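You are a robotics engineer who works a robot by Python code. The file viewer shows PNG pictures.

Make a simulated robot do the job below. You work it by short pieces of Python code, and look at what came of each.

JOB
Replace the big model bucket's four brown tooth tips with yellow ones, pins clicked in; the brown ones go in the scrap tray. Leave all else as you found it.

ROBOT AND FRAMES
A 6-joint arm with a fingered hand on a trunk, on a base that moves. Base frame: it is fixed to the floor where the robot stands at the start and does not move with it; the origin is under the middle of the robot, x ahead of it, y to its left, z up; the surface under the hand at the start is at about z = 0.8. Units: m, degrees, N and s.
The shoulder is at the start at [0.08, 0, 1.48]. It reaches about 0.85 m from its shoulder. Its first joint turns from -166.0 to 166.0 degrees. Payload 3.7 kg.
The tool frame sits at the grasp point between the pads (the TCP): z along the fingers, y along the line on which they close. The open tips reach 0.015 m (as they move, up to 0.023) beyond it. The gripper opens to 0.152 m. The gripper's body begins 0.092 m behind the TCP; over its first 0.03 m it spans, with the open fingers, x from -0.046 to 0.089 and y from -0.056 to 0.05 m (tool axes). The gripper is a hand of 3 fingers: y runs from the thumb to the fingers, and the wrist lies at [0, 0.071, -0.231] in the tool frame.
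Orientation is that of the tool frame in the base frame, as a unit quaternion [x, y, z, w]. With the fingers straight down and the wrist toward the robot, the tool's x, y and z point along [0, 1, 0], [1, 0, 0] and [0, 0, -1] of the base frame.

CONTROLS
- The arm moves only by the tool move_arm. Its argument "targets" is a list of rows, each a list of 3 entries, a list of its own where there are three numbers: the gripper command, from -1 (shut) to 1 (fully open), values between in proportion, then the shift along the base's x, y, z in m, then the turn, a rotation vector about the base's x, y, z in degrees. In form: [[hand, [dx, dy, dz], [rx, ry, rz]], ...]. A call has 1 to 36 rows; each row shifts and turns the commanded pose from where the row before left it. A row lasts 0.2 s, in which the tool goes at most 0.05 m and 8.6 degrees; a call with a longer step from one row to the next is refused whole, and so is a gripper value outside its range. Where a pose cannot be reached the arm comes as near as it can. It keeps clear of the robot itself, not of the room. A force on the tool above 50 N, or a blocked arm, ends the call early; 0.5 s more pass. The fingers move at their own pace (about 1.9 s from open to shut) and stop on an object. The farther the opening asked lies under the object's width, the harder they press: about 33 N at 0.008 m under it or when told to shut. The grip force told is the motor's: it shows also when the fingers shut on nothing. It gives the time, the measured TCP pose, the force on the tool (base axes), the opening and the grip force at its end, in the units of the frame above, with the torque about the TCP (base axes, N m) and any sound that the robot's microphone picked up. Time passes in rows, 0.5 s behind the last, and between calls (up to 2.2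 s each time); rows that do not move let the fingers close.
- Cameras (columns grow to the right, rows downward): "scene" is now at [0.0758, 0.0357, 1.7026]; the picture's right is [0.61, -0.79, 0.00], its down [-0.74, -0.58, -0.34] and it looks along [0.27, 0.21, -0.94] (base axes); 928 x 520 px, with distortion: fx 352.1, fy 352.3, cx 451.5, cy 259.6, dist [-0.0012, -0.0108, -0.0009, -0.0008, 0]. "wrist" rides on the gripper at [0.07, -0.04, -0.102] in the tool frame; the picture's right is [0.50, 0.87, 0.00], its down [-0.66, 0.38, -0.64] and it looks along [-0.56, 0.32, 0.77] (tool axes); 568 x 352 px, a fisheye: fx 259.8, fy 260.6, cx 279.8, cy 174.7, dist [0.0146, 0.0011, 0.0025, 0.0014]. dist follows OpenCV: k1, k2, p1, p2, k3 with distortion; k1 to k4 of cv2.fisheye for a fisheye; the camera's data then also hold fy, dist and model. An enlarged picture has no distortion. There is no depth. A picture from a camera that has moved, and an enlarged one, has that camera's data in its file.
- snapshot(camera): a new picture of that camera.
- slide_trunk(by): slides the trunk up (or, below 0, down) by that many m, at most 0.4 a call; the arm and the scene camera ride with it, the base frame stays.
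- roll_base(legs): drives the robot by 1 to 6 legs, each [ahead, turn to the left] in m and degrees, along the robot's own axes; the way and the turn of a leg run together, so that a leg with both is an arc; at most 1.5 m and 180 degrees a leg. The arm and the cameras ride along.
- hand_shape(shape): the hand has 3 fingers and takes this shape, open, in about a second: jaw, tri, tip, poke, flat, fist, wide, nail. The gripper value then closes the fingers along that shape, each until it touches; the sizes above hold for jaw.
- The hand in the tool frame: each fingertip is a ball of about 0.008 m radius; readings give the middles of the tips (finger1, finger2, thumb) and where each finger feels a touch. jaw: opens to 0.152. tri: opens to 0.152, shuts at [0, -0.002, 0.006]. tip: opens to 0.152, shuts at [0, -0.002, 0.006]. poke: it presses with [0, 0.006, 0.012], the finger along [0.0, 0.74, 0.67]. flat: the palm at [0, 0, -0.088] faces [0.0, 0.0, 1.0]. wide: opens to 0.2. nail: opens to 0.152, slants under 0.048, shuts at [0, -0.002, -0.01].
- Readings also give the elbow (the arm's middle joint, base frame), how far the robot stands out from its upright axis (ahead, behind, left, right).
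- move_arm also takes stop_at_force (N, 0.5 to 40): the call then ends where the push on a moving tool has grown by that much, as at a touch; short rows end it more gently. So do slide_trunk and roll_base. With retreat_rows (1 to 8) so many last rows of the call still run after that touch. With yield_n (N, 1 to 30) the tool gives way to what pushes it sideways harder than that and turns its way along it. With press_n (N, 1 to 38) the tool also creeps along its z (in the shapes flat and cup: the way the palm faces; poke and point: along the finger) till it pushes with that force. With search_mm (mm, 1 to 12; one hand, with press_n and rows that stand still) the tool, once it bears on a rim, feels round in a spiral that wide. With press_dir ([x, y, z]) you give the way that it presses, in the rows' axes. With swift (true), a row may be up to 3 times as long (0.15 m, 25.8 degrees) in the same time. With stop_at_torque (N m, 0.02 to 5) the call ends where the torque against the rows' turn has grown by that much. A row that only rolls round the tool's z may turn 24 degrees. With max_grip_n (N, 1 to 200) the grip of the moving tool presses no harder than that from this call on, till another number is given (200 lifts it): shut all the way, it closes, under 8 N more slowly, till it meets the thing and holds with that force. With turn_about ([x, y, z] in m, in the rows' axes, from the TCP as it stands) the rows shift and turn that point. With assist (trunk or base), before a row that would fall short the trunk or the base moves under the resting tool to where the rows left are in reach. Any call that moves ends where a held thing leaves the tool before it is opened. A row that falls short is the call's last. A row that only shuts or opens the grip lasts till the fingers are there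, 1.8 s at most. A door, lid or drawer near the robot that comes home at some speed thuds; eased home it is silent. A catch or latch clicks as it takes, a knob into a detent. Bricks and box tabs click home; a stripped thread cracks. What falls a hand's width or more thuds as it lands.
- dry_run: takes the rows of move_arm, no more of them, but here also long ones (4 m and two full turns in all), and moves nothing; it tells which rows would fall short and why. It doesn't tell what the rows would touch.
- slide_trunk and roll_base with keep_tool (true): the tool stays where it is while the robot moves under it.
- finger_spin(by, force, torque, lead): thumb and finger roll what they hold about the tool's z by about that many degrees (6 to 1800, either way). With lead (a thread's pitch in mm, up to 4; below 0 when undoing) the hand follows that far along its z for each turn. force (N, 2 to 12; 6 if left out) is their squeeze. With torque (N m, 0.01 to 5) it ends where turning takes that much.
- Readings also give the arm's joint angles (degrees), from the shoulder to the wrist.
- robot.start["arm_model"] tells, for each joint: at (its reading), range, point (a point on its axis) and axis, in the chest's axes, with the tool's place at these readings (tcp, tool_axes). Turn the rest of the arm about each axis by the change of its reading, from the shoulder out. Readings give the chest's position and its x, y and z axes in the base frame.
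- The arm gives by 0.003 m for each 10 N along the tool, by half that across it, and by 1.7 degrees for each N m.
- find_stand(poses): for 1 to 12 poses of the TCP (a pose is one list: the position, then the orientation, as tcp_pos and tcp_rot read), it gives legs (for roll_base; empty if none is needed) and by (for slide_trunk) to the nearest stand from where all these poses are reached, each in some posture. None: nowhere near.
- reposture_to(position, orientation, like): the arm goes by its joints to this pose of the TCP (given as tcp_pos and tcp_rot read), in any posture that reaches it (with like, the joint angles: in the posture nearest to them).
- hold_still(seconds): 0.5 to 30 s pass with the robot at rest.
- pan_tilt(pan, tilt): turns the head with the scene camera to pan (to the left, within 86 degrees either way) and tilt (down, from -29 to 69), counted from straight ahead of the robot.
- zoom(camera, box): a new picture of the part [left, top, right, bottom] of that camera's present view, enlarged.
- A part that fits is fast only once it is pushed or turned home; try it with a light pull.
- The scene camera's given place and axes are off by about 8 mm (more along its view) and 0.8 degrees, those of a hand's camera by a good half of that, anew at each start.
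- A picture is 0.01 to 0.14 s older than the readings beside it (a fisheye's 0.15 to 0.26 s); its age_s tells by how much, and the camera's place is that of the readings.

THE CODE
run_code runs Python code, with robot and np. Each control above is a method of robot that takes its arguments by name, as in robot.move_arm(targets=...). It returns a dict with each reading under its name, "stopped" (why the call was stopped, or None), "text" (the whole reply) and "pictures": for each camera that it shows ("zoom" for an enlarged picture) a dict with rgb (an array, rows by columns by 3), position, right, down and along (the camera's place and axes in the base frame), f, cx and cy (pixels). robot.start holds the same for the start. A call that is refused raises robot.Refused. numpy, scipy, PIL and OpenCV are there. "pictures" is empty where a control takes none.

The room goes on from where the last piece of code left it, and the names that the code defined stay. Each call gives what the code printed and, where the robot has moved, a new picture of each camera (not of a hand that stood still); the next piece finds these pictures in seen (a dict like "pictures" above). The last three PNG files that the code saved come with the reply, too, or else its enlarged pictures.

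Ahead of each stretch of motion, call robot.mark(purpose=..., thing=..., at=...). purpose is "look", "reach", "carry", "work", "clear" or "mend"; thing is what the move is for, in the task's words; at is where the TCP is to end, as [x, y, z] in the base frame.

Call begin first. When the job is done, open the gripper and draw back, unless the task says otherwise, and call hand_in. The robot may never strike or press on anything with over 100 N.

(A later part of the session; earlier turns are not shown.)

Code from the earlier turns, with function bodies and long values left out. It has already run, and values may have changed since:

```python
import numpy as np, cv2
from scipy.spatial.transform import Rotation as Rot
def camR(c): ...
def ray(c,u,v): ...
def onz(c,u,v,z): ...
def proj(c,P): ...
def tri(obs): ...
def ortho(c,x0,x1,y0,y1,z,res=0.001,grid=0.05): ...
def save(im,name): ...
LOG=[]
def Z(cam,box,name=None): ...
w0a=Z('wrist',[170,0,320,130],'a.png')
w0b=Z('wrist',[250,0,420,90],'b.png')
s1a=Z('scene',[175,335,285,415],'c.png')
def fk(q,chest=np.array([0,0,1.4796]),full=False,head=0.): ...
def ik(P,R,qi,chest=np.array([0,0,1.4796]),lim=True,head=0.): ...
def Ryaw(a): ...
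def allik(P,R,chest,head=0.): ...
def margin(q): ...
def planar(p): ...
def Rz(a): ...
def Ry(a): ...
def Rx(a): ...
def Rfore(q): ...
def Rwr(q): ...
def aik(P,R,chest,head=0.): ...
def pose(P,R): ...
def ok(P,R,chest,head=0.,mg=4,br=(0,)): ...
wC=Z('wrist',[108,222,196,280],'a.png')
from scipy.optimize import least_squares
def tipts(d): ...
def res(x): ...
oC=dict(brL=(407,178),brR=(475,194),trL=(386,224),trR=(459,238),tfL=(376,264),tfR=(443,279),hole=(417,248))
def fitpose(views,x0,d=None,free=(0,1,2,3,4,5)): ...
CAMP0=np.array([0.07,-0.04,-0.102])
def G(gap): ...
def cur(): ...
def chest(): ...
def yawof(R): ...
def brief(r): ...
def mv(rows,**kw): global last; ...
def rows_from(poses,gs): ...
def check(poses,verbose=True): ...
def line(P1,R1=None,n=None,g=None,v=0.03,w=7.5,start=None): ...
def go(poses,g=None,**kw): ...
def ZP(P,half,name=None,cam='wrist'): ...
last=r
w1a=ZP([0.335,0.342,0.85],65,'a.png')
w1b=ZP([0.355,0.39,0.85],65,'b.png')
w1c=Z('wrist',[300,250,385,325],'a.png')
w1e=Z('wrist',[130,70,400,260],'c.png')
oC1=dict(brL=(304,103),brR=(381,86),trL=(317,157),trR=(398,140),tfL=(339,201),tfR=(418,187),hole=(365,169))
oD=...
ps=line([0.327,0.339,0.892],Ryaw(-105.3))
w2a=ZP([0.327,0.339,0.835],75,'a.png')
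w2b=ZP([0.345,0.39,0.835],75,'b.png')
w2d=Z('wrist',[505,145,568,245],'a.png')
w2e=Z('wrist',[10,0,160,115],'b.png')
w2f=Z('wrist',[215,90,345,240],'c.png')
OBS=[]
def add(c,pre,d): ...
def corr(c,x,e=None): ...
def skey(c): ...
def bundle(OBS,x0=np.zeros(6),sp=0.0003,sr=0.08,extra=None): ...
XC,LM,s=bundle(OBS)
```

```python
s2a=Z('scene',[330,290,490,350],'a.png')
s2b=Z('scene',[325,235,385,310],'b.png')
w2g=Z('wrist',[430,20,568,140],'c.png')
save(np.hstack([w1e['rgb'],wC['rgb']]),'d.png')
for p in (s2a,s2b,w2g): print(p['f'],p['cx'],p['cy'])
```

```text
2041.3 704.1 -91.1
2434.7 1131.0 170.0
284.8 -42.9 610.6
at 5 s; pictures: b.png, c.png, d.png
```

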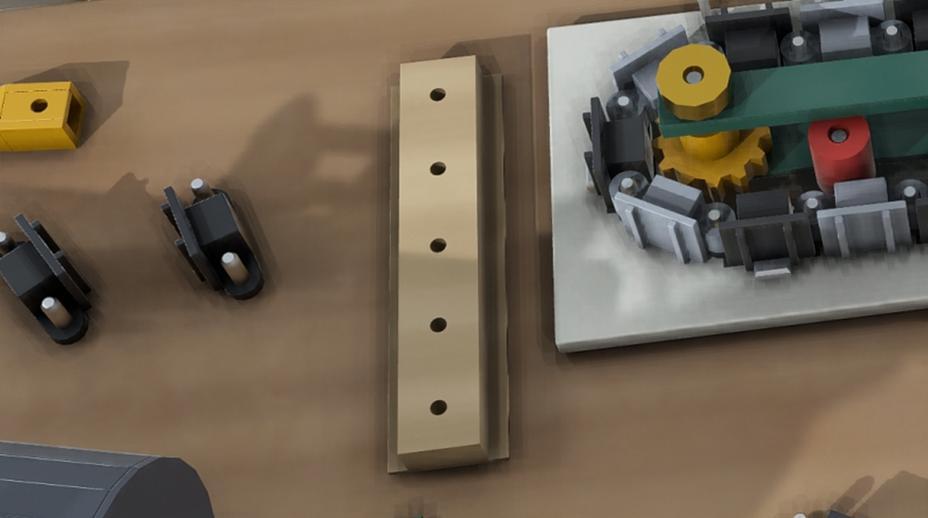

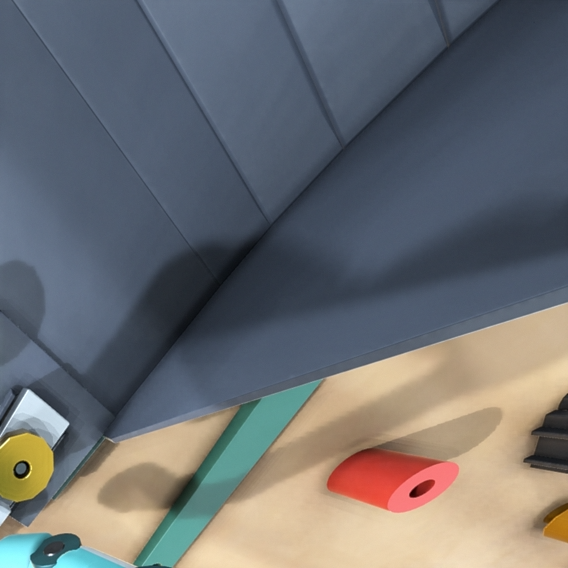

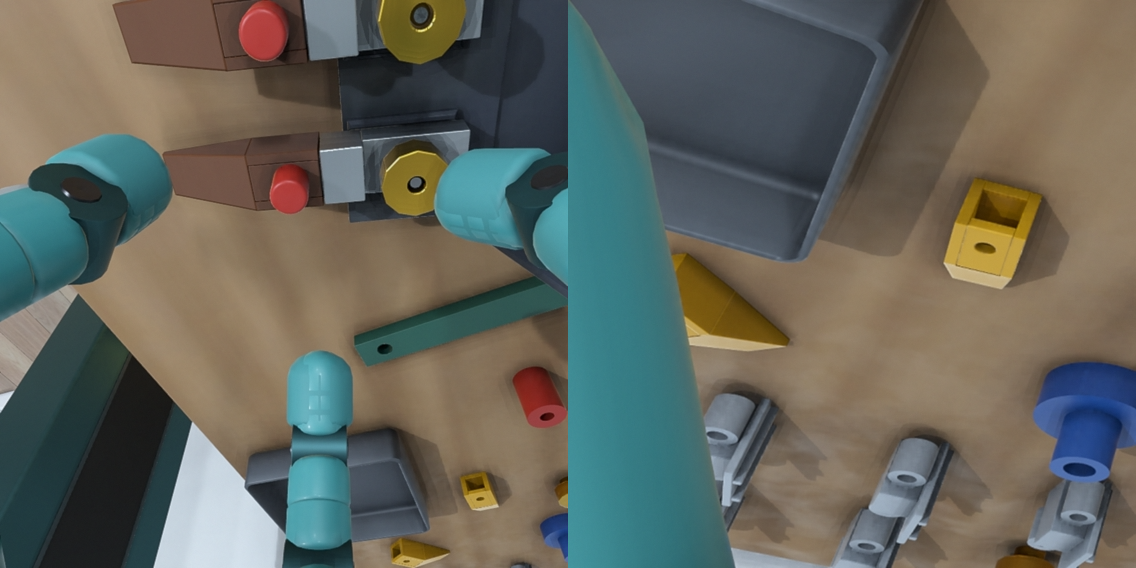

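```python
save(s2a['rgb'],'a.png')
s2c=Z('scene',[495,280,575,365],'b.png')
save(LOG[4]['rgb'] if False else w2d['rgb'],'c.png')
print([(p['id'],p['cam'],p['f']) for p in LOG])
```

```text
[(0, 'wrist', 794.4), (1, 'wrist', 669.0), (2, 'scene', 2244.5), (3, 'wrist', 246.6), (4, 'wrist', 232.8), (5, 'wrist', 1167.8), (6, 'scene', 4893.5), (7, 'scene', 4893.5), (8, 'wrist', 996.9), (9, 'wrist', 942.9), (10, 'wrist', 1407.5), (11, 'wrist', 1083.1), (12, 'wrist', 467.6), (13, 'wrist', 869.0), (14, 'wrist', 718.9), (15, 'wrist', 247.0), (16, 'wrist', 704.2), (17, 'wrist', 299.9), (18, 'wrist', 939.1), (19, 'scene', 2041.3), (20, 'scene', 2434.7), (21, 'wrist', 284.8), (22, 'scene', 2142.6)]
at 5 s; pictures: a.png, b.png, c.png
```

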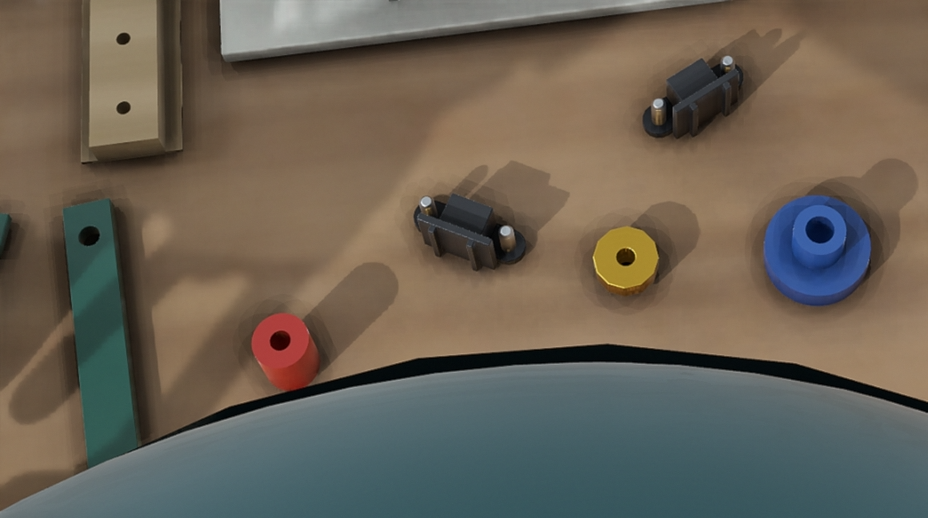

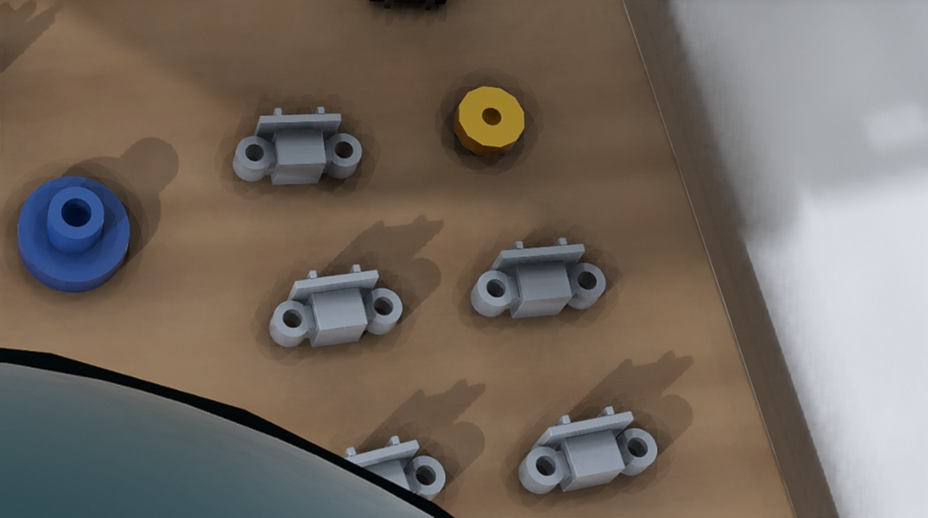

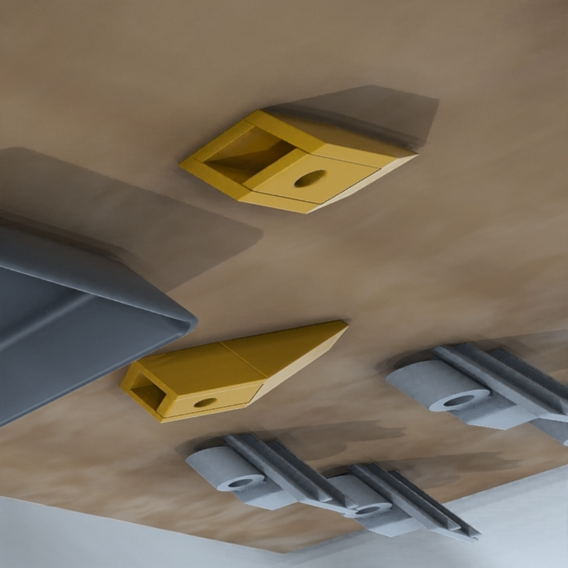

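```python
add(s2a,'',dict(red=(280,340),blue=(819,229))); add(w1e,'',dict(red=(546,416),gb=(384,349))); add(w2g,'',dict(red=(423,488)))
add(wC,'',dict(blue=(511,470),G1=(339,479),G2=(299,546),G0=(511,518),G3=(152,436)))
add(w1c,'',dict(G1=(487,416),G2=(508,495),G3=(281,439),G4=(319,514),G5=(100,460)))
add(w2d,'',dict(G1=(461,402),G3=(243,482)))
add(s2c,'',dict(G1=(292,319),G2=(495,288),G4=(545,466),G0=(254,152)))
add(s1a,'3',dict(tfL=(487,310),tfR=(549,316),pL=(475,426),pR=(526,430),pin=(519,262)))
add(s1a,'4',dict(tfR=(411,302),pL=(337,408),pR=(388,414),nut=(433,120)))
add(w2e,'3',dict(tfL=(379,468),tfR=(438,498),pL=(404,534),pR=(441,551),pin=(382,445)))
add(w2e,'4',dict(tfR=(283,419),pL=(282,478),pR=(322,495),nut=(121,71)))
add(s1a,'5',dict(pR=(249,398))); add(w2e,'5',dict(pR=(172,425)))
add(w2b,'3',dict(tfR=(55,296),pR=(59,423)))
def bundle(OBS,x0=np.zeros(6),sp=0.0003,sr=0.1,extra=None,show=True):
    cnt={}
    for c,n,uv in OBS: cnt.setdefault(n,set()).add(skey(c))
    names=sorted(n for n in cnt if len(cnt[n])>1); ob=[o for o in OBS if o[1] in names]
    st=sorted(set(skey(o[0]) for o in ob)); views={}; isS={}
    for c,n,uv in ob:
        views.setdefault(c['id'],(c,[],[])); views[c['id']][1].append(names.index(n)); views[c['id']][2].append(uv); isS[skey(c)]=c['cam']=='scene'
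    P0=np.array([tri([(corr(c,x0) if c['cam']=='wrist' else c,*uv) for c,m,uv in ob if m==n])[0] for n in names])
    ns=len(st); pri=np.array([[0.005,0.005,0.008,0.5,0.5,0.5] if isS[k] else [sp]*3+[sr]*3 for k in st])
    def f(x):
        P=x[6+6*ns:].reshape(-1,3); out=[]
        for c,idx,uv in views.values():
            k=st.index(skey(c)); e=x[6+6*k:12+6*k]
            cc=corr(c,e) if c['cam']=='scene' else corr(c,x[:6],e)
            r=(proj(cc,P[idx])-np.array(uv)).ravel()/1.2
            out.append(r/(1+(r/2)**2)**0.25)
        out.append(x[:3]/0.003); out.append(x[3:6]/0.3)
        out.append((x[6:6+6*ns].reshape(-1,6)/pri).ravel())
        if extra: out.append(extra(x[:6],dict(zip(names,P))))
        return np.concatenate(out)
    xs=np.r_[[.001]*3,[.1]*3,pri.ravel(),[.001]*P0.size]
    s=least_squares(f,np.r_[x0,np.zeros(6*ns),P0.ravel()],x_scale=xs)
    cov=np.linalg.inv(s.jac.T@s.jac); sd=np.sqrt(np.diag(cov))
    print('mount mm',s.x[:3]*1000,'deg',s.x[3:6],'sd',sd[:3]*1000,sd[3:6],'rms',np.sqrt(np.mean(s.fun[:2*len(ob)]**2))*1.2)
    for k in range(ns): print('  station',st[k],isS[st[k]],s.x[6+6*k:9+6*k]*1000,s.x[9+6*k:12+6*k])
    SD=dict(zip(names,sd[6+6*ns:].reshape(-1,3)))
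    return s.x[:6],dict(zip(names,s.x[6+6*ns:].reshape(-1,3))),SD,{st[k]:s.x[6+6*k:12+6*k] for k in range(ns)}
XC,LM,SD,ST=bundle(OBS)
for n,p in LM.items(): print(n,p,(SD[n]*1000).round(1))
```

```text
mount mm [1.3991 4.585  1.5823] deg [-0.6188 -0.2231 -0.2152] sd [0.3779 1.9465 2.2532] [0.1437 0.1686 0.1973] rms 2.4749577428596736
  station (np.float64(0.1), np.float64(-0.012), np.float64(1.714)) True [-2.8918  0.7531 10.8868] [-0.0661 -0.5379  0.1617]
  station (np.float64(0.101), np.float64(-0.012), np.float64(1.714)) True [ 1.059  -0.2507  1.6754] [ 0.1075  0.2178 -0.1329]
  station (np.float64(0.337), np.float64(0.395), np.float64(1.045)) False [-0.0498 -0.1148  0.4148] [-0.0958  0.0149 -0.3649]
  station (np.float64(0.373), np.float64(0.414), np.float64(1.029)) False [ 0.2018  0.1239 -0.1585] [ 0.0916 -0.0925 -0.0907]
  station (np.float64(0.403), np.float64(0.359), np.float64(0.995)) False [-0.1602 -0.0143 -0.2401] [-0.0005  0.1025  0.4552]
1adFL [0.3452 0.3448 0.8606] [0.4 0.4 3.3]
1adFR [0.3391 0.3239 0.8608] [0.4 0.5 3.3]
1adRL [0.3602 0.3403 0.8596] [0.3 0.4 3.3]
1adRR [0.3546 0.3194 0.8597] [0.4 0.5 3.4]
1bfL [0.318  0.353  0.8418] [0.6 0.6 3.8]
1brL [0.3447 0.3451 0.8424] [0.4 0.4 3.4]
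1lip [0.3423 0.3016 0.8421] [0.5 0.7 3.5]
1nut [0.375  0.3246 0.8702] [0.4 0.5 3.3]
1pR [0.2762 0.3436 0.8434] [0.8 0.5 3.4]
1pin [0.3295 0.3378 0.8715] [0.4 0.4 3.3]
1tfL [0.3179 0.3532 0.8596] [0.5 0.4 3.3]
1tfR [0.3115 0.3311 0.8597] [0.5 0.5 3.3]
2adFL [0.3595 0.3958 0.8592] [0.4 0.5 3.3]
2adFR [0.3534 0.3744 0.859 ] [0.3 0.3 3.3]
2adRL [0.3748 0.3914 0.8593] [0.4 0.4 3.3]
2adRR [0.3689 0.3698 0.8591] [0.4 0.3 3.4]
2nut [0.3898 0.3756 0.8702] [0.4 0.4 3.3]
2pin [0.3443 0.3888 0.8719] [0.4 0.4 3.2]
2tfL [0.3323 0.4044 0.8583] [0.5 0.5 3.3]
2tfR [0.326  0.3821 0.8592] [0.5 0.4 3.3]
3nut [0.4046 0.427  0.8687] [0.7 0.8 3.4]
3pL [0.3111 0.4626 0.8428] [1.1 1.3 3.7]
3pR [0.3067 0.4446 0.8433] [1.1 1.  3.6]
3pin [0.3601 0.4417 0.8712] [0.8 1.2 3.6]
3tfL [0.3473 0.4542 0.8595] [0.9 1.3 3.7]
3tfR [0.3415 0.4323 0.8595] [0.9 1.  3.6]
4nut [0.4197 0.4795 0.8675] [0.9 2.4 4.1]
4pL [0.3253 0.5102 0.8433] [1.1 1.8 3.8]
4pR [0.3214 0.4954 0.8419] [1.1 1.5 3.7]
4tfR [0.3558 0.4834 0.8588] [0.9 1.6 3.7]
5pR [0.3359 0.5462 0.8413] [1.1 2.  3.7]
CbrL [0.3421 0.0105 0.8168] [1.5 4.8 4.3]
CbrR [0.3645 0.0125 0.8171] [1.5 4.9 4.3]
Chole [0.3538 0.0004 0.8342] [1.5 4.9 4.1]
CtfL [ 0.3437 -0.0165  0.834 ] [1.6 5.2 4.2]
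CtfR [ 0.3662 -0.0154  0.8342] [1.6 6.9 4.7]
CtrL [0.3418 0.0098 0.8339] [1.5 4.8 4.1]
CtrR [0.3648 0.0077 0.8311] [1.5 6.3 4.7]
DbfR [ 0.2801 -0.1054  0.8185] [2.3 7.2 4.7]
DbrL [ 0.2452 -0.1043  0.8172] [3.3 9.8 5.4]
DbrR [ 0.2582 -0.1039  0.8113] [ 3.2 10.   5.5]
Dhole [ 0.26   -0.1066  0.8339] [3.1 9.7 5. ]
DpR [ 0.3037 -0.1291  0.8226] [2.3 7.8 4.7]
DtfL [ 0.2611 -0.1305  0.8324] [ 3.2 10.6  5.2]
DtfR [ 0.2754 -0.1238  0.829 ] [ 3.  10.6  5.3]
DtrL [ 0.244  -0.1066  0.8338] [3.3 9.6 5. ]
DtrR [ 0.2584 -0.0985  0.8305] [3.1 9.8 5.1]
G0 [ 0.4398 -0.1912  0.84  ] [2.6 6.4 4.4]
G1 [ 0.3643 -0.1889  0.839 ] [2.3 6.3 4.2]
G2 [ 0.3631 -0.2758  0.8397] [2.7 7.2 4.3]
G3 [0.306  0.0357 0.9086] [1.5 4.  3.3]
G4 [ 0.2881 -0.2737  0.8395] [2.7 7.  4.3]
blue [ 0.4212 -0.1082  0.853 ] [2.2 5.6 4.2]
red [0.4129 0.13   0.8526] [1.3 4.1 4.2]
at 5 s; pictures: none, as the robot has not moved
```

```python
OBS=[o for o in OBS if not (o[1]=='G3' and o[0] is wC)]
add(wC,'',dict(G5=(152,436)))
def skey(c): return tuple(float(v) for v in np.round(c['position'],3)) if c['cam']=='wrist' else ('s',)+tuple(float(v) for v in np.round(c['along'],2))+tuple(float(v) for v in np.round(c['position'],2))
_sorted=sorted
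import builtins
def sorted(x,**k): return builtins.sorted(x,key=str)
XC,LM,SD,ST=bundle(OBS)
for n,p in LM.items(): print(n,p,(SD[n]*1000).round(1))
for c in (w0a,w1a,w2a):
    Rt=Rot.from_quat(c['tcp_rot']).as_matrix(); print(Rt.T@(c['position']-c['tcp_pos']),Rot.from_matrix(Rt.T@camR(c)).as_euler('zyx',degrees=True))
```

```text
mount mm [1.473  4.2337 0.96  ] deg [-0.6916 -0.1928 -0.3405] sd [0.3838 1.9651 2.2722] [0.1425 0.1756 0.1997] rms 2.4919065136446705
  station ('s', 0.49, -0.09, -0.87, 0.1, -0.01, 1.71) True [-2.5428  2.7857 11.031 ] [ 0.176   0.1131 -0.0994]
  station (0.337, 0.395, 1.045) False [-0.037  -0.1549  0.4481] [-0.0786 -0.0205 -0.4096]
  station (0.373, 0.414, 1.029) False [ 0.2072  0.1935 -0.2252] [ 0.1066 -0.0415 -0.0654]
  station (0.403, 0.359, 0.995) False [-0.1708 -0.0476 -0.2045] [-0.0079  0.1016  0.4869]
1adFL [0.3451 0.3448 0.8594] [0.4 0.4 3.4]
1adFR [0.3389 0.3236 0.8595] [0.4 0.5 3.4]
1adRL [0.3603 0.3402 0.8582] [0.3 0.4 3.4]
1adRR [0.3546 0.3191 0.8583] [0.4 0.5 3.4]
1bfL [0.3177 0.353  0.8409] [0.6 0.6 3.8]
1brL [0.3446 0.3451 0.8411] [0.4 0.4 3.4]
1lip [0.3422 0.3011 0.8406] [0.5 0.7 3.5]
1nut [0.3752 0.3243 0.8688] [0.4 0.5 3.4]
1pR [0.2757 0.3435 0.8426] [0.8 0.5 3.4]
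1pin [0.3293 0.3376 0.8701] [0.4 0.4 3.3]
1tfL [0.3176 0.3532 0.8586] [0.5 0.4 3.3]
1tfR [0.3111 0.3309 0.8587] [0.5 0.5 3.3]
2adFL [0.3595 0.3962 0.8583] [0.4 0.5 3.3]
2adFR [0.3533 0.3747 0.8579] [0.3 0.3 3.4]
2adRL [0.3749 0.3918 0.8583] [0.4 0.4 3.4]
2adRR [0.369  0.3701 0.858 ] [0.4 0.3 3.4]
2nut [0.39   0.3759 0.869 ] [0.4 0.4 3.3]
2pin [0.3441 0.3891 0.871 ] [0.4 0.4 3.3]
2tfL [0.3321 0.4049 0.8575] [0.5 0.5 3.3]
2tfR [0.3257 0.3824 0.8583] [0.5 0.4 3.3]
3nut [0.4049 0.4277 0.868 ] [0.7 0.8 3.4]
3pL [0.3123 0.4614 0.845 ] [1.  1.2 3.7]
3pR [0.3079 0.4436 0.8455] [1.  1.  3.6]
3pin [0.3608 0.441  0.8728] [0.8 1.2 3.6]
3tfL [0.348  0.4533 0.8614] [0.8 1.2 3.6]
3tfR [0.3423 0.4316 0.8613] [0.8 0.9 3.5]
4nut [0.4196 0.4783 0.8694] [0.9 2.1 3.8]
4pL [0.3263 0.5083 0.8457] [1.1 1.7 3.7]
4pR [0.3223 0.4938 0.8442] [1.  1.5 3.7]
4tfR [0.3564 0.4821 0.8608] [0.9 1.5 3.6]
5pR [0.3366 0.5439 0.8437] [1.1 1.9 3.7]
CbrL [0.3425 0.0046 0.8139] [1.6 4.4 4.3]
CbrR [0.3652 0.0064 0.814 ] [1.6 4.5 4.3]
Chole [ 0.3543 -0.0059  0.8314] [1.6 4.5 4.1]
CtfL [ 0.3441 -0.0232  0.8312] [1.7 4.8 4.1]
CtfR [ 0.367  -0.0236  0.8306] [1.7 6.7 4.7]
CtrL [0.3422 0.0038 0.8312] [1.6 4.5 4.1]
CtrR [0.3656 0.0005 0.8276] [1.6 6.1 4.7]
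DbfR [ 0.2795 -0.114   0.8154] [2.4 6.6 4.6]
DbrL [ 0.2446 -0.111   0.815 ] [3.4 9.6 5.3]
DbrR [ 0.2578 -0.1105  0.809 ] [3.2 9.8 5.5]
Dhole [ 0.2597 -0.1132  0.8319] [3.1 9.5 5. ]
DpR [ 0.3035 -0.1388  0.8193] [2.4 7.2 4.6]
DtfL [ 0.2608 -0.1377  0.8303] [ 3.3 10.3  5.2]
DtfR [ 0.2753 -0.1309  0.8268] [ 3.1 10.3  5.3]
DtrL [ 0.2435 -0.1131  0.8319] [3.4 9.5 5. ]
DtrR [ 0.2581 -0.1047  0.8286] [3.2 9.7 5.2]
G0 [ 0.4422 -0.2041  0.8363] [2.6 5.  4.2]
G1 [ 0.3656 -0.2015  0.8354] [2.5 4.9 4.1]
G2 [ 0.3644 -0.2892  0.8365] [2.9 5.9 4.2]
G3 [0.3464 0.1945 0.9491] [0.9 2.4 3.1]
G4 [ 0.2885 -0.2867  0.8366] [2.9 5.8 4.2]
G5 [0.3166 0.1858 0.959 ] [0.9 2.4 3.1]
blue [ 0.4233 -0.1202  0.849 ] [2.2 4.1 4. ]
red [0.4148 0.1193 0.8457] [1.2 2.  3.7]
[ 0.0699 -0.042  -0.1036] [ 52.928  -33.8588 -22.9066]
[ 0.0678 -0.0417 -0.1025] [ 52.9494 -33.8714 -22.7665]
[ 0.0691 -0.0397 -0.1027] [ 52.818  -33.9215 -22.9518]
at 5 s; pictures: none, as the robot has not moved
```

```python
OBS=[o for o in OBS if o[1] not in ('G3','G5')]
XC,LM,SD,ST=bundle(OBS,sp=0.0006,sr=0.12)
def cc(c): return corr(c,ST[skey(c)]) if c['cam']=='scene' else corr(c,XC,ST.get(skey(c)))
for c,n,uv in OBS:
    if n in LM:
        e=proj(cc(c),LM[n])[0]-uv
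        if np.abs(e).max()>2.5: print(c['id'],n,e.round(1))
for n in ('1pin','1tfL','1tfR','1brL','2pin','CbrL','CbrR','Chole','Dhole','red'): print(n,LM[n],SD[n])
for q,p in (([-42.6,21.2,72.9,39.9,-90.4,96.2],[0.3453,0.3391,0.927]),([-50.3,9.4,82.5,18.3,-55.6,150.4],[0.3262,0.3395,0.8914])):
    P,R=fk(q); print(P-p,yawof(R),R[:,2])
```

```text
mount mm [1.5521 4.1284 1.4556] deg [-0.4529 -0.2331 -0.3272] sd [0.5902 2.035  2.3009] [0.1532 0.1828 0.2064] rms 2.1132731038585613
  station ('s', 0.49, -0.09, -0.87, 0.1, -0.01, 1.71) True [-1.6664  2.4677  8.6328] [ 0.1387  0.2074 -0.001 ]
  station (0.337, 0.395, 1.045) False [ 0.1267 -0.2191  1.0414] [-0.0689  0.0318 -0.425 ]
  station (0.373, 0.414, 1.029) False [ 0.1119  0.3444 -0.1113] [ 0.0487 -0.0905 -0.0848]
  station (0.403, 0.359, 0.995) False [-0.236  -0.1497 -0.8703] [0.0429 0.1049 0.5223]
8 1pin [-0.2  2.9]
8 1adRR [ 0.8 -4.3]
13 1pin [-1.  -3.9]
9 2adFL [-2.7  0. ]
10 CtrL [-0.7  3.7]
16 G1 [ 316.  -121.2]
2 3pin [-6.9 -0.4]
2 4pL [7.3 0.9]
1pin [0.329  0.3375 0.8683] [0.0007 0.0006 0.0037]
1tfL [0.3171 0.3532 0.856 ] [0.0008 0.0006 0.0038]
1tfR [0.3105 0.3305 0.8559] [0.0008 0.0007 0.0038]
1brL [0.3444 0.345  0.8384] [0.0006 0.0006 0.004 ]
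2pin [0.344  0.3894 0.8689] [0.0006 0.0007 0.0037]
CbrL [ 0.3418 -0.0021  0.8083] [0.0017 0.0052 0.0046]
CbrR [0.365  0.     0.8086] [0.0017 0.0052 0.0047]
Chole [ 0.3539 -0.0121  0.8264] [0.0018 0.0052 0.0044]
Dhole [ 0.2571 -0.1231  0.8256] [0.0033 0.0104 0.0054]
red [0.415  0.1182 0.8434] [0.0014 0.0021 0.0037]
[-0.0007  0.0001  0.0005] -51.901071194960416 [-0.0028 -0.0015 -1.    ]
[-0.0003  0.0004  0.0007] -105.64996413578787 [ 0.0062  0.0013 -1.    ]
at 5 s; pictures: none, as the robot has not moved
```

```python
OBS=[o for o in OBS if not (o[0] is w2d and o[1]=='G1') and not (o[0] is s1a and o[1] in ('3pin','4pL')) and not (o[0] is w1a and o[1]=='1adRR')]
XC,LM,SD,ST=bundle(OBS,sp=0.0005,sr=0.1)
for c,n,uv in OBS:
    if n in LM:
        e=proj(cc(c),LM[n])[0]-uv
        if np.abs(e).max()>2.0: print(c['id'],n,e.round(1))
for n in LM: print(n,LM[n],SD[n])
```

```text
mount mm [1.4107 4.3428 1.3991] deg [-0.5343 -0.2061 -0.2525] sd [0.5111 2.0083 2.2884] [0.1448 0.1782 0.2032] rms 0.6855869874247223
  station ('s', 0.49, -0.09, -0.87, 0.1, -0.01, 1.71) True [-1.0732  1.8845 10.8851] [ 0.0943  0.106  -0.0202]
  station (0.337, 0.395, 1.045) False [ 0.0404 -0.178   0.7686] [-0.079   0.0076 -0.3419]
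  station (0.373, 0.414, 1.029) False [ 0.1753  0.2505 -0.048 ] [ 0.0849 -0.0698 -0.0597]
  station (0.403, 0.359, 0.995) False [-0.2222 -0.0821 -0.6743] [0.0009 0.0905 0.4056]
8 1pin [-0.2  2.8]
8 1pR [ 2.3 -0.1]
13 1pin [-1.1 -3.7]
9 2adFL [-2.4 -0.1]
10 CtrL [-1.2  4. ]
1adFL [0.3451 0.3447 0.8586] [0.0005 0.0005 0.0036]
1adFR [0.3389 0.3236 0.8589] [0.0006 0.0006 0.0036]
1adRL [0.3603 0.3402 0.8576] [0.0005 0.0005 0.0037]
1adRR [0.3546 0.3191 0.8575] [0.0005 0.0007 0.0037]
1bfL [0.3175 0.3529 0.8396] [0.0007 0.0007 0.0041]
1brL [0.3446 0.345  0.8401] [0.0005 0.0005 0.0038]
1lip [0.3422 0.3011 0.8399] [0.0006 0.0009 0.0038]
1nut [0.3752 0.3243 0.8685] [0.0005 0.0006 0.0036]
1pR [0.2752 0.3434 0.841 ] [0.0011 0.0006 0.0037]
1pin [0.3292 0.3376 0.8699] [0.0006 0.0005 0.0036]
1tfL [0.3174 0.3532 0.8575] [0.0007 0.0005 0.0036]
1tfR [0.311  0.3308 0.8577] [0.0007 0.0006 0.0036]
2adFL [0.3595 0.3962 0.8572] [0.0005 0.0006 0.0036]
2adFR [0.3533 0.3747 0.8569] [0.0005 0.0005 0.0037]
2adRL [0.375  0.3918 0.8573] [0.0005 0.0006 0.0037]
2adRR [0.369 0.37  0.857] [0.0005 0.0005 0.0037]
2nut [0.3901 0.3758 0.8682] [0.0006 0.0005 0.0036]
2pin [0.3441 0.3891 0.87  ] [0.0005 0.0006 0.0035]
2tfL [0.3319 0.405  0.8562] [0.0006 0.0007 0.0037]
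2tfR [0.3256 0.3824 0.8572] [0.0006 0.0006 0.0036]
3nut [0.4051 0.4279 0.8667] [0.0009 0.001  0.0037]
3pL [0.3126 0.4614 0.844 ] [0.0011 0.0013 0.0037]
3pR [0.3082 0.4437 0.8445] [0.0011 0.001  0.0036]
3tfL [0.3484 0.4531 0.8607] [0.0009 0.0013 0.0037]
3tfR [0.3426 0.4314 0.8606] [0.0009 0.001  0.0036]
4nut [0.4198 0.4778 0.869 ] [0.001  0.0021 0.0039]
4pR [0.3227 0.4939 0.8432] [0.0011 0.0015 0.0037]
4tfR [0.3568 0.4819 0.86  ] [0.001  0.0016 0.0037]
5pR [0.3371 0.5442 0.8426] [0.0012 0.0019 0.0037]
CbrL [0.3423 0.0085 0.815 ] [0.0017 0.0048 0.0044]
CbrR [0.3649 0.0107 0.8154] [0.0016 0.0049 0.0044]
Chole [ 0.3541 -0.0012  0.8327] [0.0017 0.0049 0.0042]
CtfL [ 0.344  -0.0182  0.8325] [0.0018 0.0051 0.0042]
CtfR [ 0.3667 -0.0202  0.8311] [0.0018 0.0069 0.0048]
CtrL [0.342  0.0081 0.8324] [0.0017 0.0048 0.0042]
CtrR [0.3653 0.0032 0.828 ] [0.0017 0.0063 0.0048]
DbfR [ 0.28   -0.1078  0.8167] [0.0025 0.0069 0.0047]
DbrL [ 0.2461 -0.1027  0.817 ] [0.0034 0.0097 0.0054]
DbrR [ 0.2591 -0.1021  0.8111] [0.0032 0.0098 0.0056]
Dhole [ 0.261  -0.1045  0.8337] [0.0031 0.0095 0.0051]
DpR [ 0.3038 -0.1309  0.821 ] [0.0024 0.0074 0.0047]
DtfL [ 0.2623 -0.1279  0.8324] [0.0032 0.0103 0.0052]
DtfR [ 0.2765 -0.121   0.8291] [0.003  0.0103 0.0053]
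DtrL [ 0.245  -0.1048  0.8335] [0.0034 0.0096 0.0051]
DtrR [ 0.2594 -0.0965  0.8303] [0.0032 0.0098 0.0052]
G0 [ 0.4423 -0.2057  0.8339] [0.0027 0.0051 0.0042]
G1 [ 0.3658 -0.2031  0.8336] [0.0025 0.005  0.0041]
G2 [ 0.364  -0.2908  0.8343] [0.0029 0.0059 0.0042]
G4 [ 0.2878 -0.2882  0.8346] [0.003  0.0059 0.0042]
blue [ 0.4234 -0.1215  0.847 ] [0.0023 0.0042 0.004 ]
red [0.4144 0.1185 0.8446] [0.0013 0.0021 0.0037]
at 5 s; pictures: none, as the robot has not moved
```

```python
def ball(im,c,P,r,col=(255,255,0)):
    o=np.array(c['position']); d=P-o; D=np.linalg.norm(d); d/=D
    a=np.cross(d,[0.3,0.5,0.8]); a/=np.linalg.norm(a); b=np.cross(d,a); rr=r*np.sqrt(1-(r/D)**2)
    pts=[P-d*r*r/D+rr*(np.cos(t)*a+np.sin(t)*b) for t in np.linspace(0,2*np.pi,60)]
    poly(im,c,pts,col)
def poly(im,c,pts,col=(0,255,0),closed=False):
    uv=proj(c,pts); cv2.polylines(im,[np.round(uv*16).astype(np.int32)],closed,col,1,cv2.LINE_AA,4)
P,R=cur(); im=w2f['rgb'].copy()
for t in last['fingertips']:
    ball(im,corr(w2f,XC),P+R@np.array(t),0.008); ball(im,w2f,P+R@np.array(t),0.008,(255,0,255))
save(cv2.resize(im,None,fx=1.6,fy=1.6,interpolation=cv2.INTER_CUBIC),'a.png')
P1=np.array(w1e['tcp_pos']);R1=Rot.from_quat(w1e['tcp_rot']).as_matrix(); im=w1e['rgb'].copy()
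for t in [[0.034, 0.0198, 0.0075], [-0.0337, 0.0208, 0.0072], [-0.0004, -0.0417, 0.0071]]:
    ball(im,corr(w1e,XC),P1+R1@np.array(t),0.008); ball(im,w1e,P1+R1@np.array(t),0.008,(255,0,255))
save(cv2.resize(im,None,fx=1.6,fy=1.6,interpolation=cv2.INTER_CUBIC),'b.png')
```

```text
at 5 s; pictures: a.png, b.png
```

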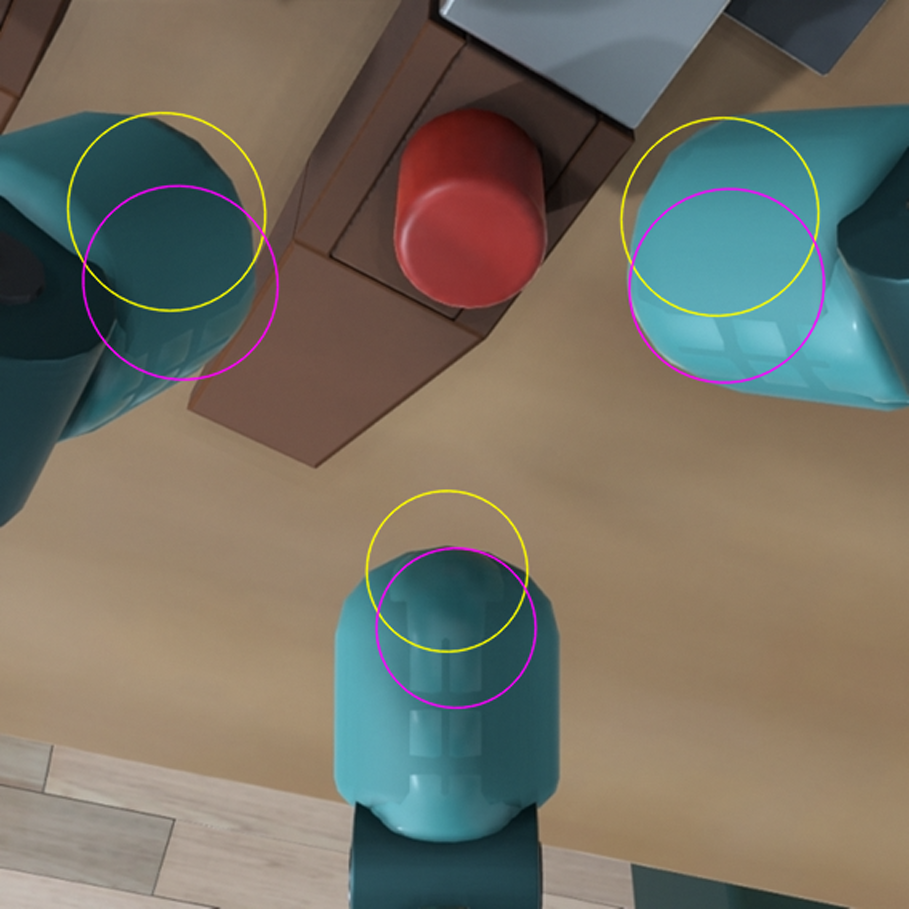

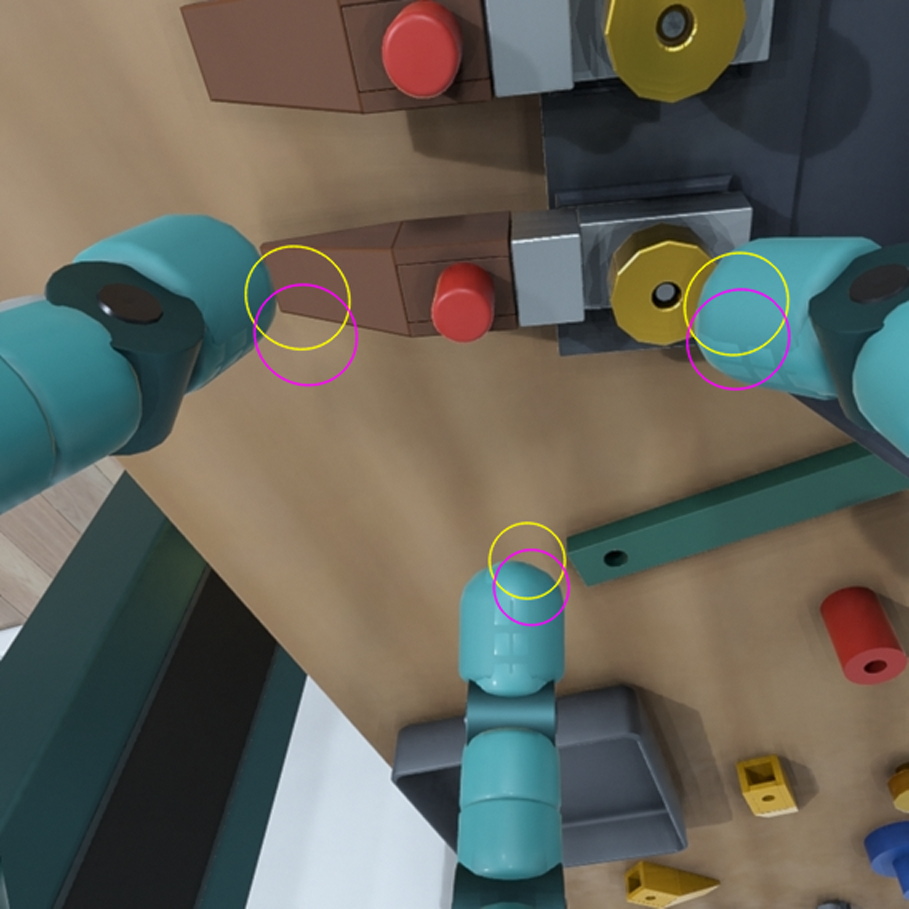

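```python
def still(poses,n=1): return poses+[poses[-1]]*n
R1=Ryaw(-105.5)
ps=still(line([0.3292,0.3376,0.884],R1,n=2),2)
go(ps,G(0.027))
w3a=ZP([0.329,0.3376,0.86],75,'a.png')
w3b=ZP([0.345,0.39,0.86],75,'b.png')
P,R=cur(); print(R.T@(w3a['position']-P))
for n in ('1pin','1tfL','1tfR','1adFL','1adFR','1nut'): print(n,proj(corr(w3a,XC),LM[n])[0].round(1))
```

```text
t 6.7 P [0.3294, 0.3367, 0.8838] yaw -105.17 z [-0.002  0.002 -1.   ] F [0.8, 0.7, -0.3] T [0.04, -0.04, 0.03] gap 0.0248 ff 0.1 stop: None
   tips [[0.0182, 0.0102, 0.0058], [-0.0185, 0.0104, 0.0061], [-0.0006, -0.0204, 0.0065]] q [-49.3, 9.7, 0.0, 80.5, 20.1, -54.6, 147.9] chest [-0.0001, -0.0003, 1.4796]
   > mean force: [-0.04, 0.17, 0.24]
   > joints allow a turn about the tool's z of: [10.0, -130.0]
[ 0.0682 -0.039  -0.1033]
1pin [279.3 294.2]
1tfL [174.9 291.7]
1tfR [292.1 350.7]
1adFL [261.6 156.9]
1adFR [381.3 227. ]
1nut [473.4   9.7]
at 7 s; pictures: scene, wrist, a.png, b.png
```

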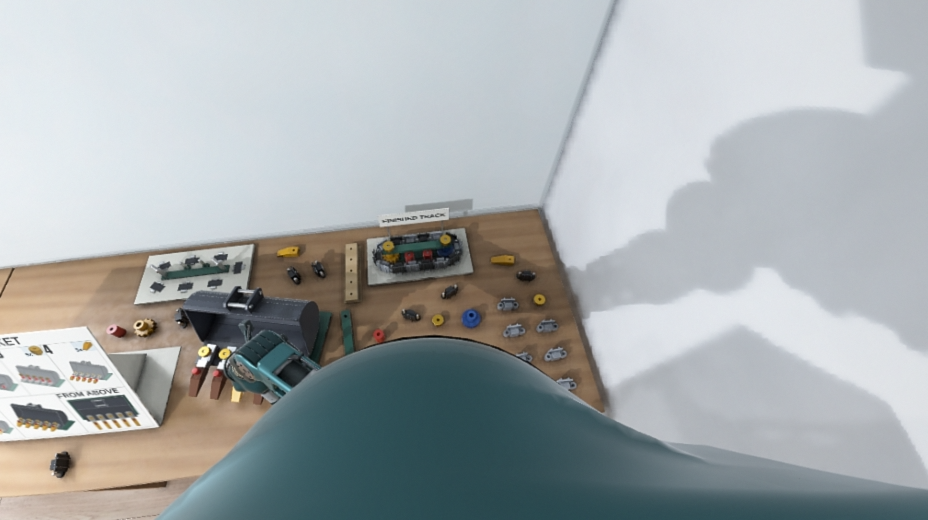

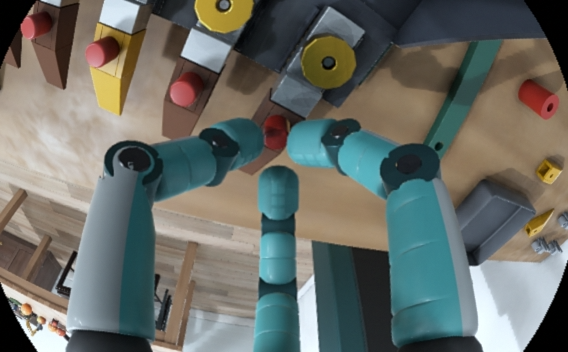

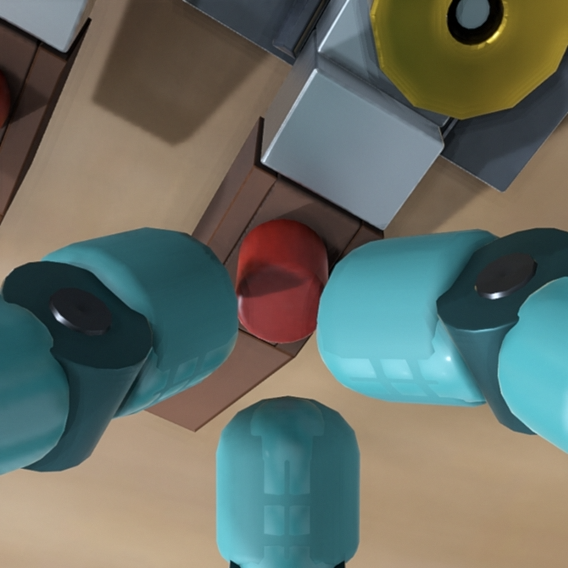

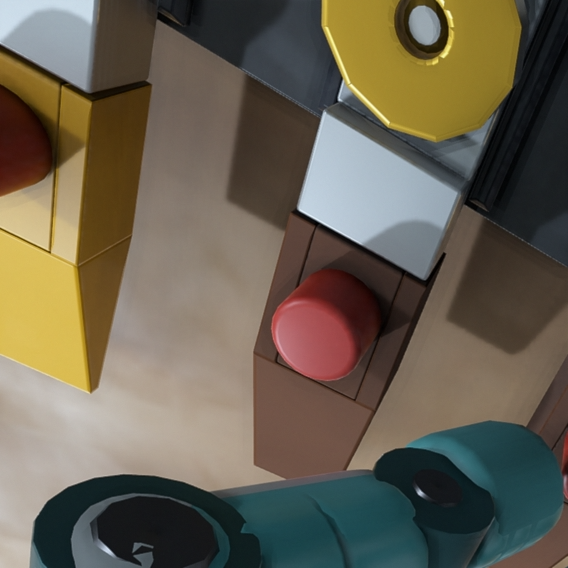

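```python
P,R=cur()
ps=line(P+[0.0012,0.001,-0.003],n=1)+line(P+[0.0012,0.001,-0.018],n=10,start=(P+[0.0012,0.001,-0.003],R))[1:]
go(ps,stop_at_force=3)
w4a=ZP([0.329,0.3376,0.86],75,'a.png')
```

```text
t 9.4 P [0.3311, 0.3381, 0.8684] yaw -105.17 z [ 0.     0.002 -1.   ] F [0.0, 0.2, 1.4] T [0.03, -0.01, 0.03] gap 0.0268 ff 0.0 stop: stopped in row 11: the force on the tool changed by as much as was asked; the commanded pose now lies on the row's line, as far along as the tool got
   tips [[0.019, 0.0112, 0.0063], [-0.0192, 0.0109, 0.0063], [0.0001, -0.0224, 0.0058]] q [-49.1, 10.4, 0.0, 76.2, 21.0, -51.5, 146.3] chest [-0.0001, -0.0002, 1.4795]
   > touch: [[0.019, 0.0078, 0.0161], -, -]
   > joints allow a turn about the tool's z of: [10.0, -110.0]
   > stopped in row 11: the force on the tool changed by as much as was asked; the commanded pose now lies on the row's line, as far along as the tool got
at 9 s; pictures: scene, wrist, a.png
```

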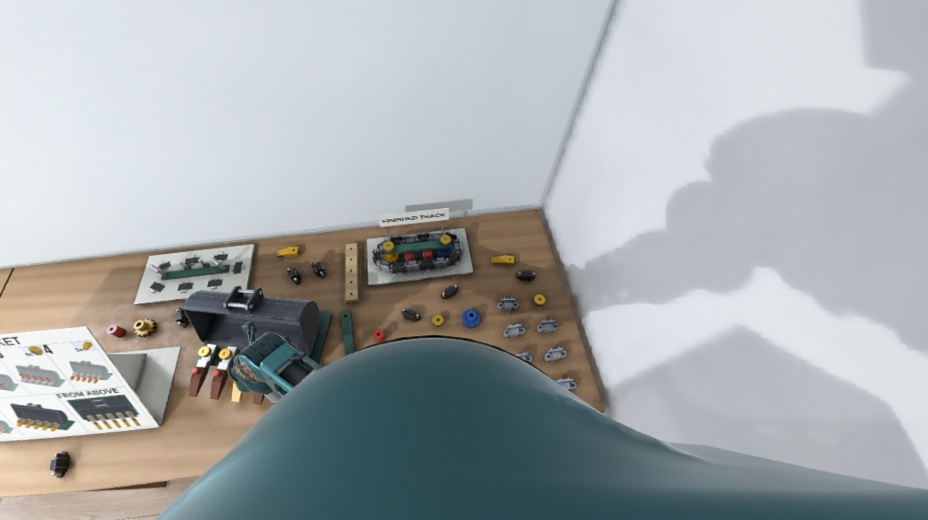

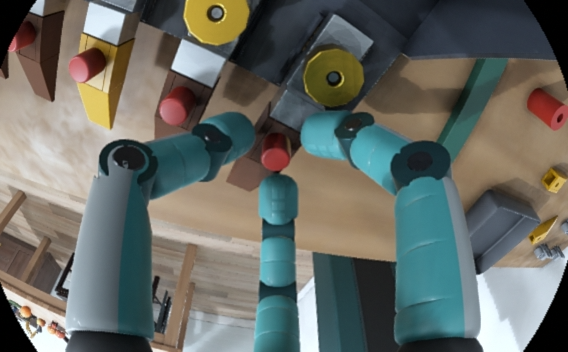

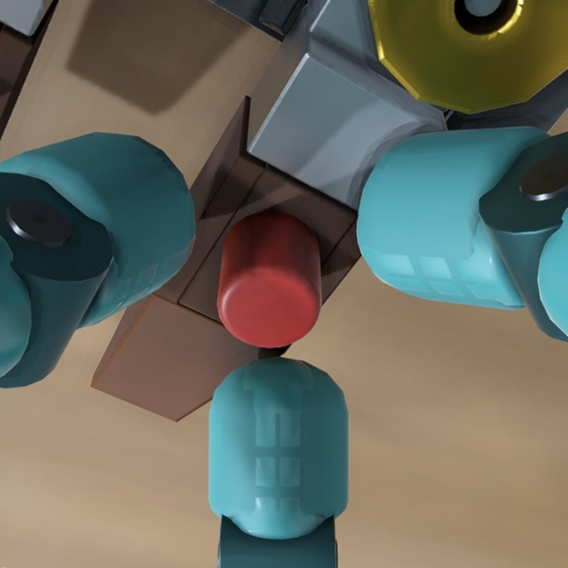

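```python
add(w3a,'1',dict(adFL=(260,161),adFR=(384,231),adRL=(315,66),adRR=(444,141),nut=(473,13),brL=(261,117),lip=(503,190),pR=(196,431),tfR=(294,357)))
add(w4a,'1',dict(adFL=(248,150),adRL=(306,53),brL=(248,96),pL=(91,385),pR=(178,421),tfL=(156,294)))
add(w3b,'2',dict(adFL=(298,208),adFR=(428,280),adRL=(325,107),adRR=(463,191),nut=(424,20),tfL=(254,353),tfR=(376,410)))
add(w3b,'3',dict(tfR=(77,265),pR=(92,391)))
OBS=[o for o in OBS if not o[1].endswith('pin')]
ex=lambda x,L: np.array([((L['1adFL'][2]+L['1adFR'][2])/2-0.8548)/0.001])
XC,LM,SD,ST=bundle(OBS,sp=0.0006,sr=0.15,extra=ex)
for n in LM:
    if n[0] in '12C' or n=='red': print(n,LM[n])
for c in (w0a,w1a,w2a,w3a,w4a):
    Rt=Rot.from_quat(c['tcp_rot']).as_matrix(); print(Rt.T@(c['position']-c['tcp_pos']))
```

```text
mount mm [1.5985 1.5058 6.1855] deg [-0.3327 -0.2854 -0.2662] sd [0.5191 0.9112 1.4357] [0.1596 0.1855 0.209 ] rms 0.6832160469586618
  station ('s', 0.49, -0.09, -0.87, 0.1, -0.01, 1.71) True [0.194  1.2737 9.0867] [-0.0244  0.1981 -0.0836]
  station (0.337, 0.395, 1.045) False [ 0.1278 -0.0715  0.8705] [-0.0921  0.0239 -0.2988]
  station (0.373, 0.414, 1.029) False [0.054  0.1006 0.1907] [ 0.0553 -0.0655  0.0786]
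  station (0.403, 0.359, 0.995) False [-0.4441  0.1211  0.1683] [0.1379 0.2037 0.6928]
  station (0.406, 0.356, 0.987) False [-0.3444  0.523  -0.8347] [-0.0566 -0.0345 -0.3447]
  station (0.407, 0.358, 0.972) False [ 0.5981 -0.6682 -0.5448] [-0.0259 -0.0734 -0.1282]
1adFL [0.3452 0.3452 0.8554]
1adFR [0.339  0.3241 0.8554]
1adRL [0.3602 0.3411 0.8552]
1adRR [0.3546 0.3199 0.8543]
1bfL [0.3178 0.3532 0.8364]
1brL [0.3447 0.3456 0.8374]
1lip [0.3423 0.302  0.8363]
1nut [0.3748 0.3252 0.8656]
1pL [0.2811 0.3612 0.8385]
1pR [0.276  0.3437 0.8382]
1tfL [0.3178 0.3534 0.8546]
1tfR [0.3114 0.3313 0.8546]
2adFL [0.3593 0.396  0.8545]
2adFR [0.3532 0.3747 0.854 ]
2adRL [0.3746 0.3917 0.8547]
2adRR [0.3687 0.3702 0.8546]
2nut [0.3895 0.376  0.8657]
2tfL [0.332  0.4045 0.8538]
2tfR [0.3257 0.3822 0.8539]
CbrL [0.3423 0.004  0.8061]
CbrR [0.3651 0.0061 0.8065]
Chole [ 0.3542 -0.0058  0.824 ]
CtfL [ 0.344  -0.0234  0.8235]
CtfR [ 0.3669 -0.0236  0.823 ]
CtrL [0.342  0.0039 0.8238]
CtrR [0.3655 0.0004 0.8202]
red [0.4147 0.1172 0.8376]
[ 0.0699 -0.042  -0.1036]
[ 0.0678 -0.0417 -0.1025]
[ 0.0691 -0.0397 -0.1027]
[ 0.0682 -0.039  -0.1033]
[ 0.0682 -0.0398 -0.1038]
at 9 s; pictures: none, as the robot has not moved
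```

```python
RM0=Rot.from_matrix(np.array([Rot.from_quat(c['tcp_rot']).as_matrix().T@camR(c) for c in (w0a,w1a,w2a,w3a,w4a)])).mean().as_matrix()
print(RM0.T)
def toolcam(c,x=None):
    """the picture c as a camera in the tool frame"""
    d=dict(c); d.update(position=CAMP0.copy(),right=RM0[:,0],down=RM0[:,1],along=RM0[:,2])
    return corr(d,XC if x is None else x)
def toolpose(c,e=None):
    """tool pose in the camera-place world"""
    d=c if e is None else corr(c,np.zeros(6),e)
    R=camR(d)@RM0.T; return np.array(d['position'])-R@CAMP0,R
Pt,Rt=toolpose(w4a,ST[skey(w4a)])
ax=(LM['1adFL']+LM['1adFR']-LM['1tfL']-LM['1tfR']); ax[2]=0; print(np.linalg.norm(ax)/2); ax/=np.linalg.norm(ax)
hole=(LM['1tfL']+LM['1tfR'])/2+ax*0.0158
print(np.degrees(np.arctan2(ax[1],ax[0])),hole,Pt,Rt.T@(hole-Pt))
im=w4a['rgb'].copy(); tc=toolcam(w4a)
for t in last['fingertips']: ball(im,tc,np.array(t),0.008)
h=Rt.T@(hole-Pt)
def circ(c0,r,n=40,R=np.eye(3)): return np.array([c0+r*(R@np.array([np.cos(t),np.sin(t),0])) for t in np.linspace(0,2*np.pi,n)])
poly(im,tc,circ(h,0.007)); poly(im,tc,circ(h-[0,0,0.0135],0.007))
save(cv2.resize(im,None,fx=1.6,fy=1.6,interpolation=cv2.INTER_CUBIC),'a.png')
```

```text
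[[ 0.5008  0.8656 -0.0001]
 [-0.6623  0.3831 -0.6439]
 [-0.5573  0.3225  0.7651]]
0.02851519570493955
-15.694234412355085 [0.3298 0.3381 0.8546] [0.3298 0.3377 0.8698] [-0.0001 -0.0004  0.0152]
at 9 s; pictures: a.png
```

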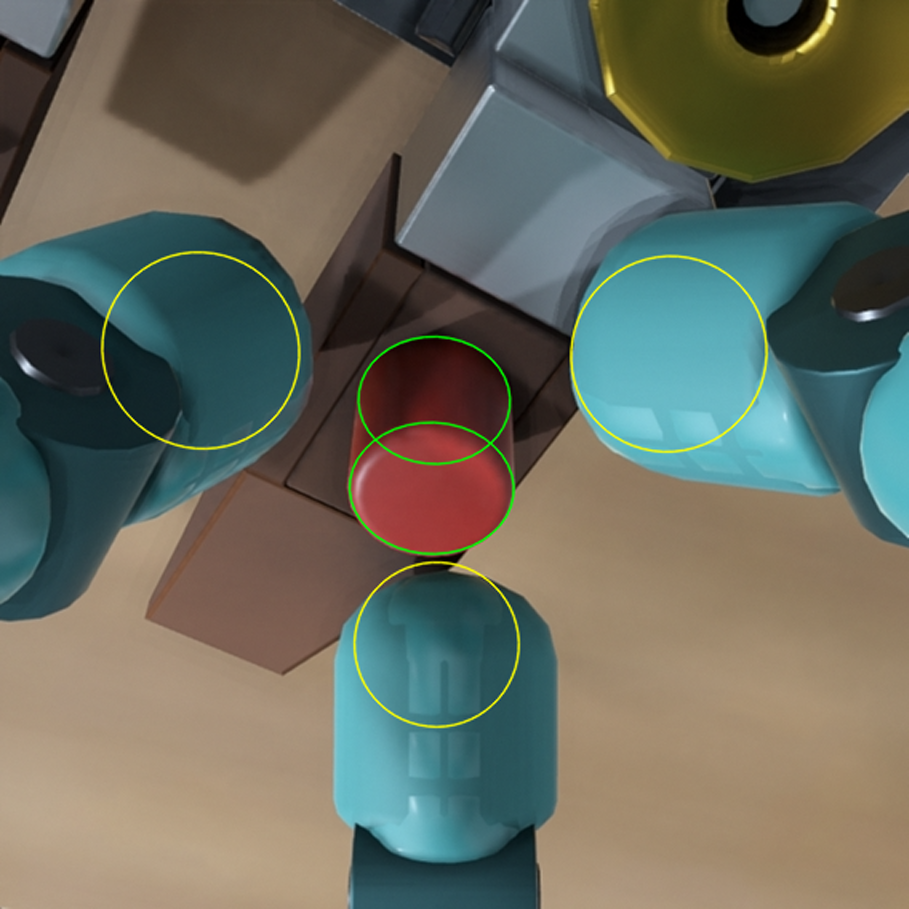

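```python
r=mv([[-1,[0,0,0.0003],[0,0,0]],[-1,[0,0,0],[0,0,0]],[-1,[0,0,0],[0,0,0]],[-1,[0,0,0],[0,0,0]]],max_grip_n=22)
def ZT(p,half,name=None):
    c=robot.snapshot(camera='wrist')['pictures']['wrist']; u,v=proj(toolcam(c),p)[0]
    return Z('wrist',[max(0,u-half),max(0,v-half),min(568,u+half),min(352,v+half)],name)
w5a=ZT([0,0,0.012],60,'a.png')
```

```text
t 11.5 P [0.3297, 0.3383, 0.8697] yaw -105.17 z [-0.002  0.002 -1.   ] F [-1.3, 0.2, 0.1] T [0.03, 0.05, -0.02] gap 0.0099 ff 19.3 stop: None
   tips [[0.0112, 0.0068, 0.0047], [-0.0089, 0.0056, 0.0049], [0.0003, -0.0137, 0.0058]] q [-49.2, 10.4, 0.0, 76.2, 21.1, -51.4, 146.3] chest [-0.0004, -0.0, 1.4795]
   > mean force: [-1.3, 0.49, 0.11]
   > touch: [[0.007, 0.0037, 0.0047], [-0.0042, 0.0031, 0.0057], [0.0015, -0.0062, 0.0056]]
   > joints allow a turn about the tool's z of: [10.0, -110.0]
at 12 s; pictures: scene, wrist, a.png
```

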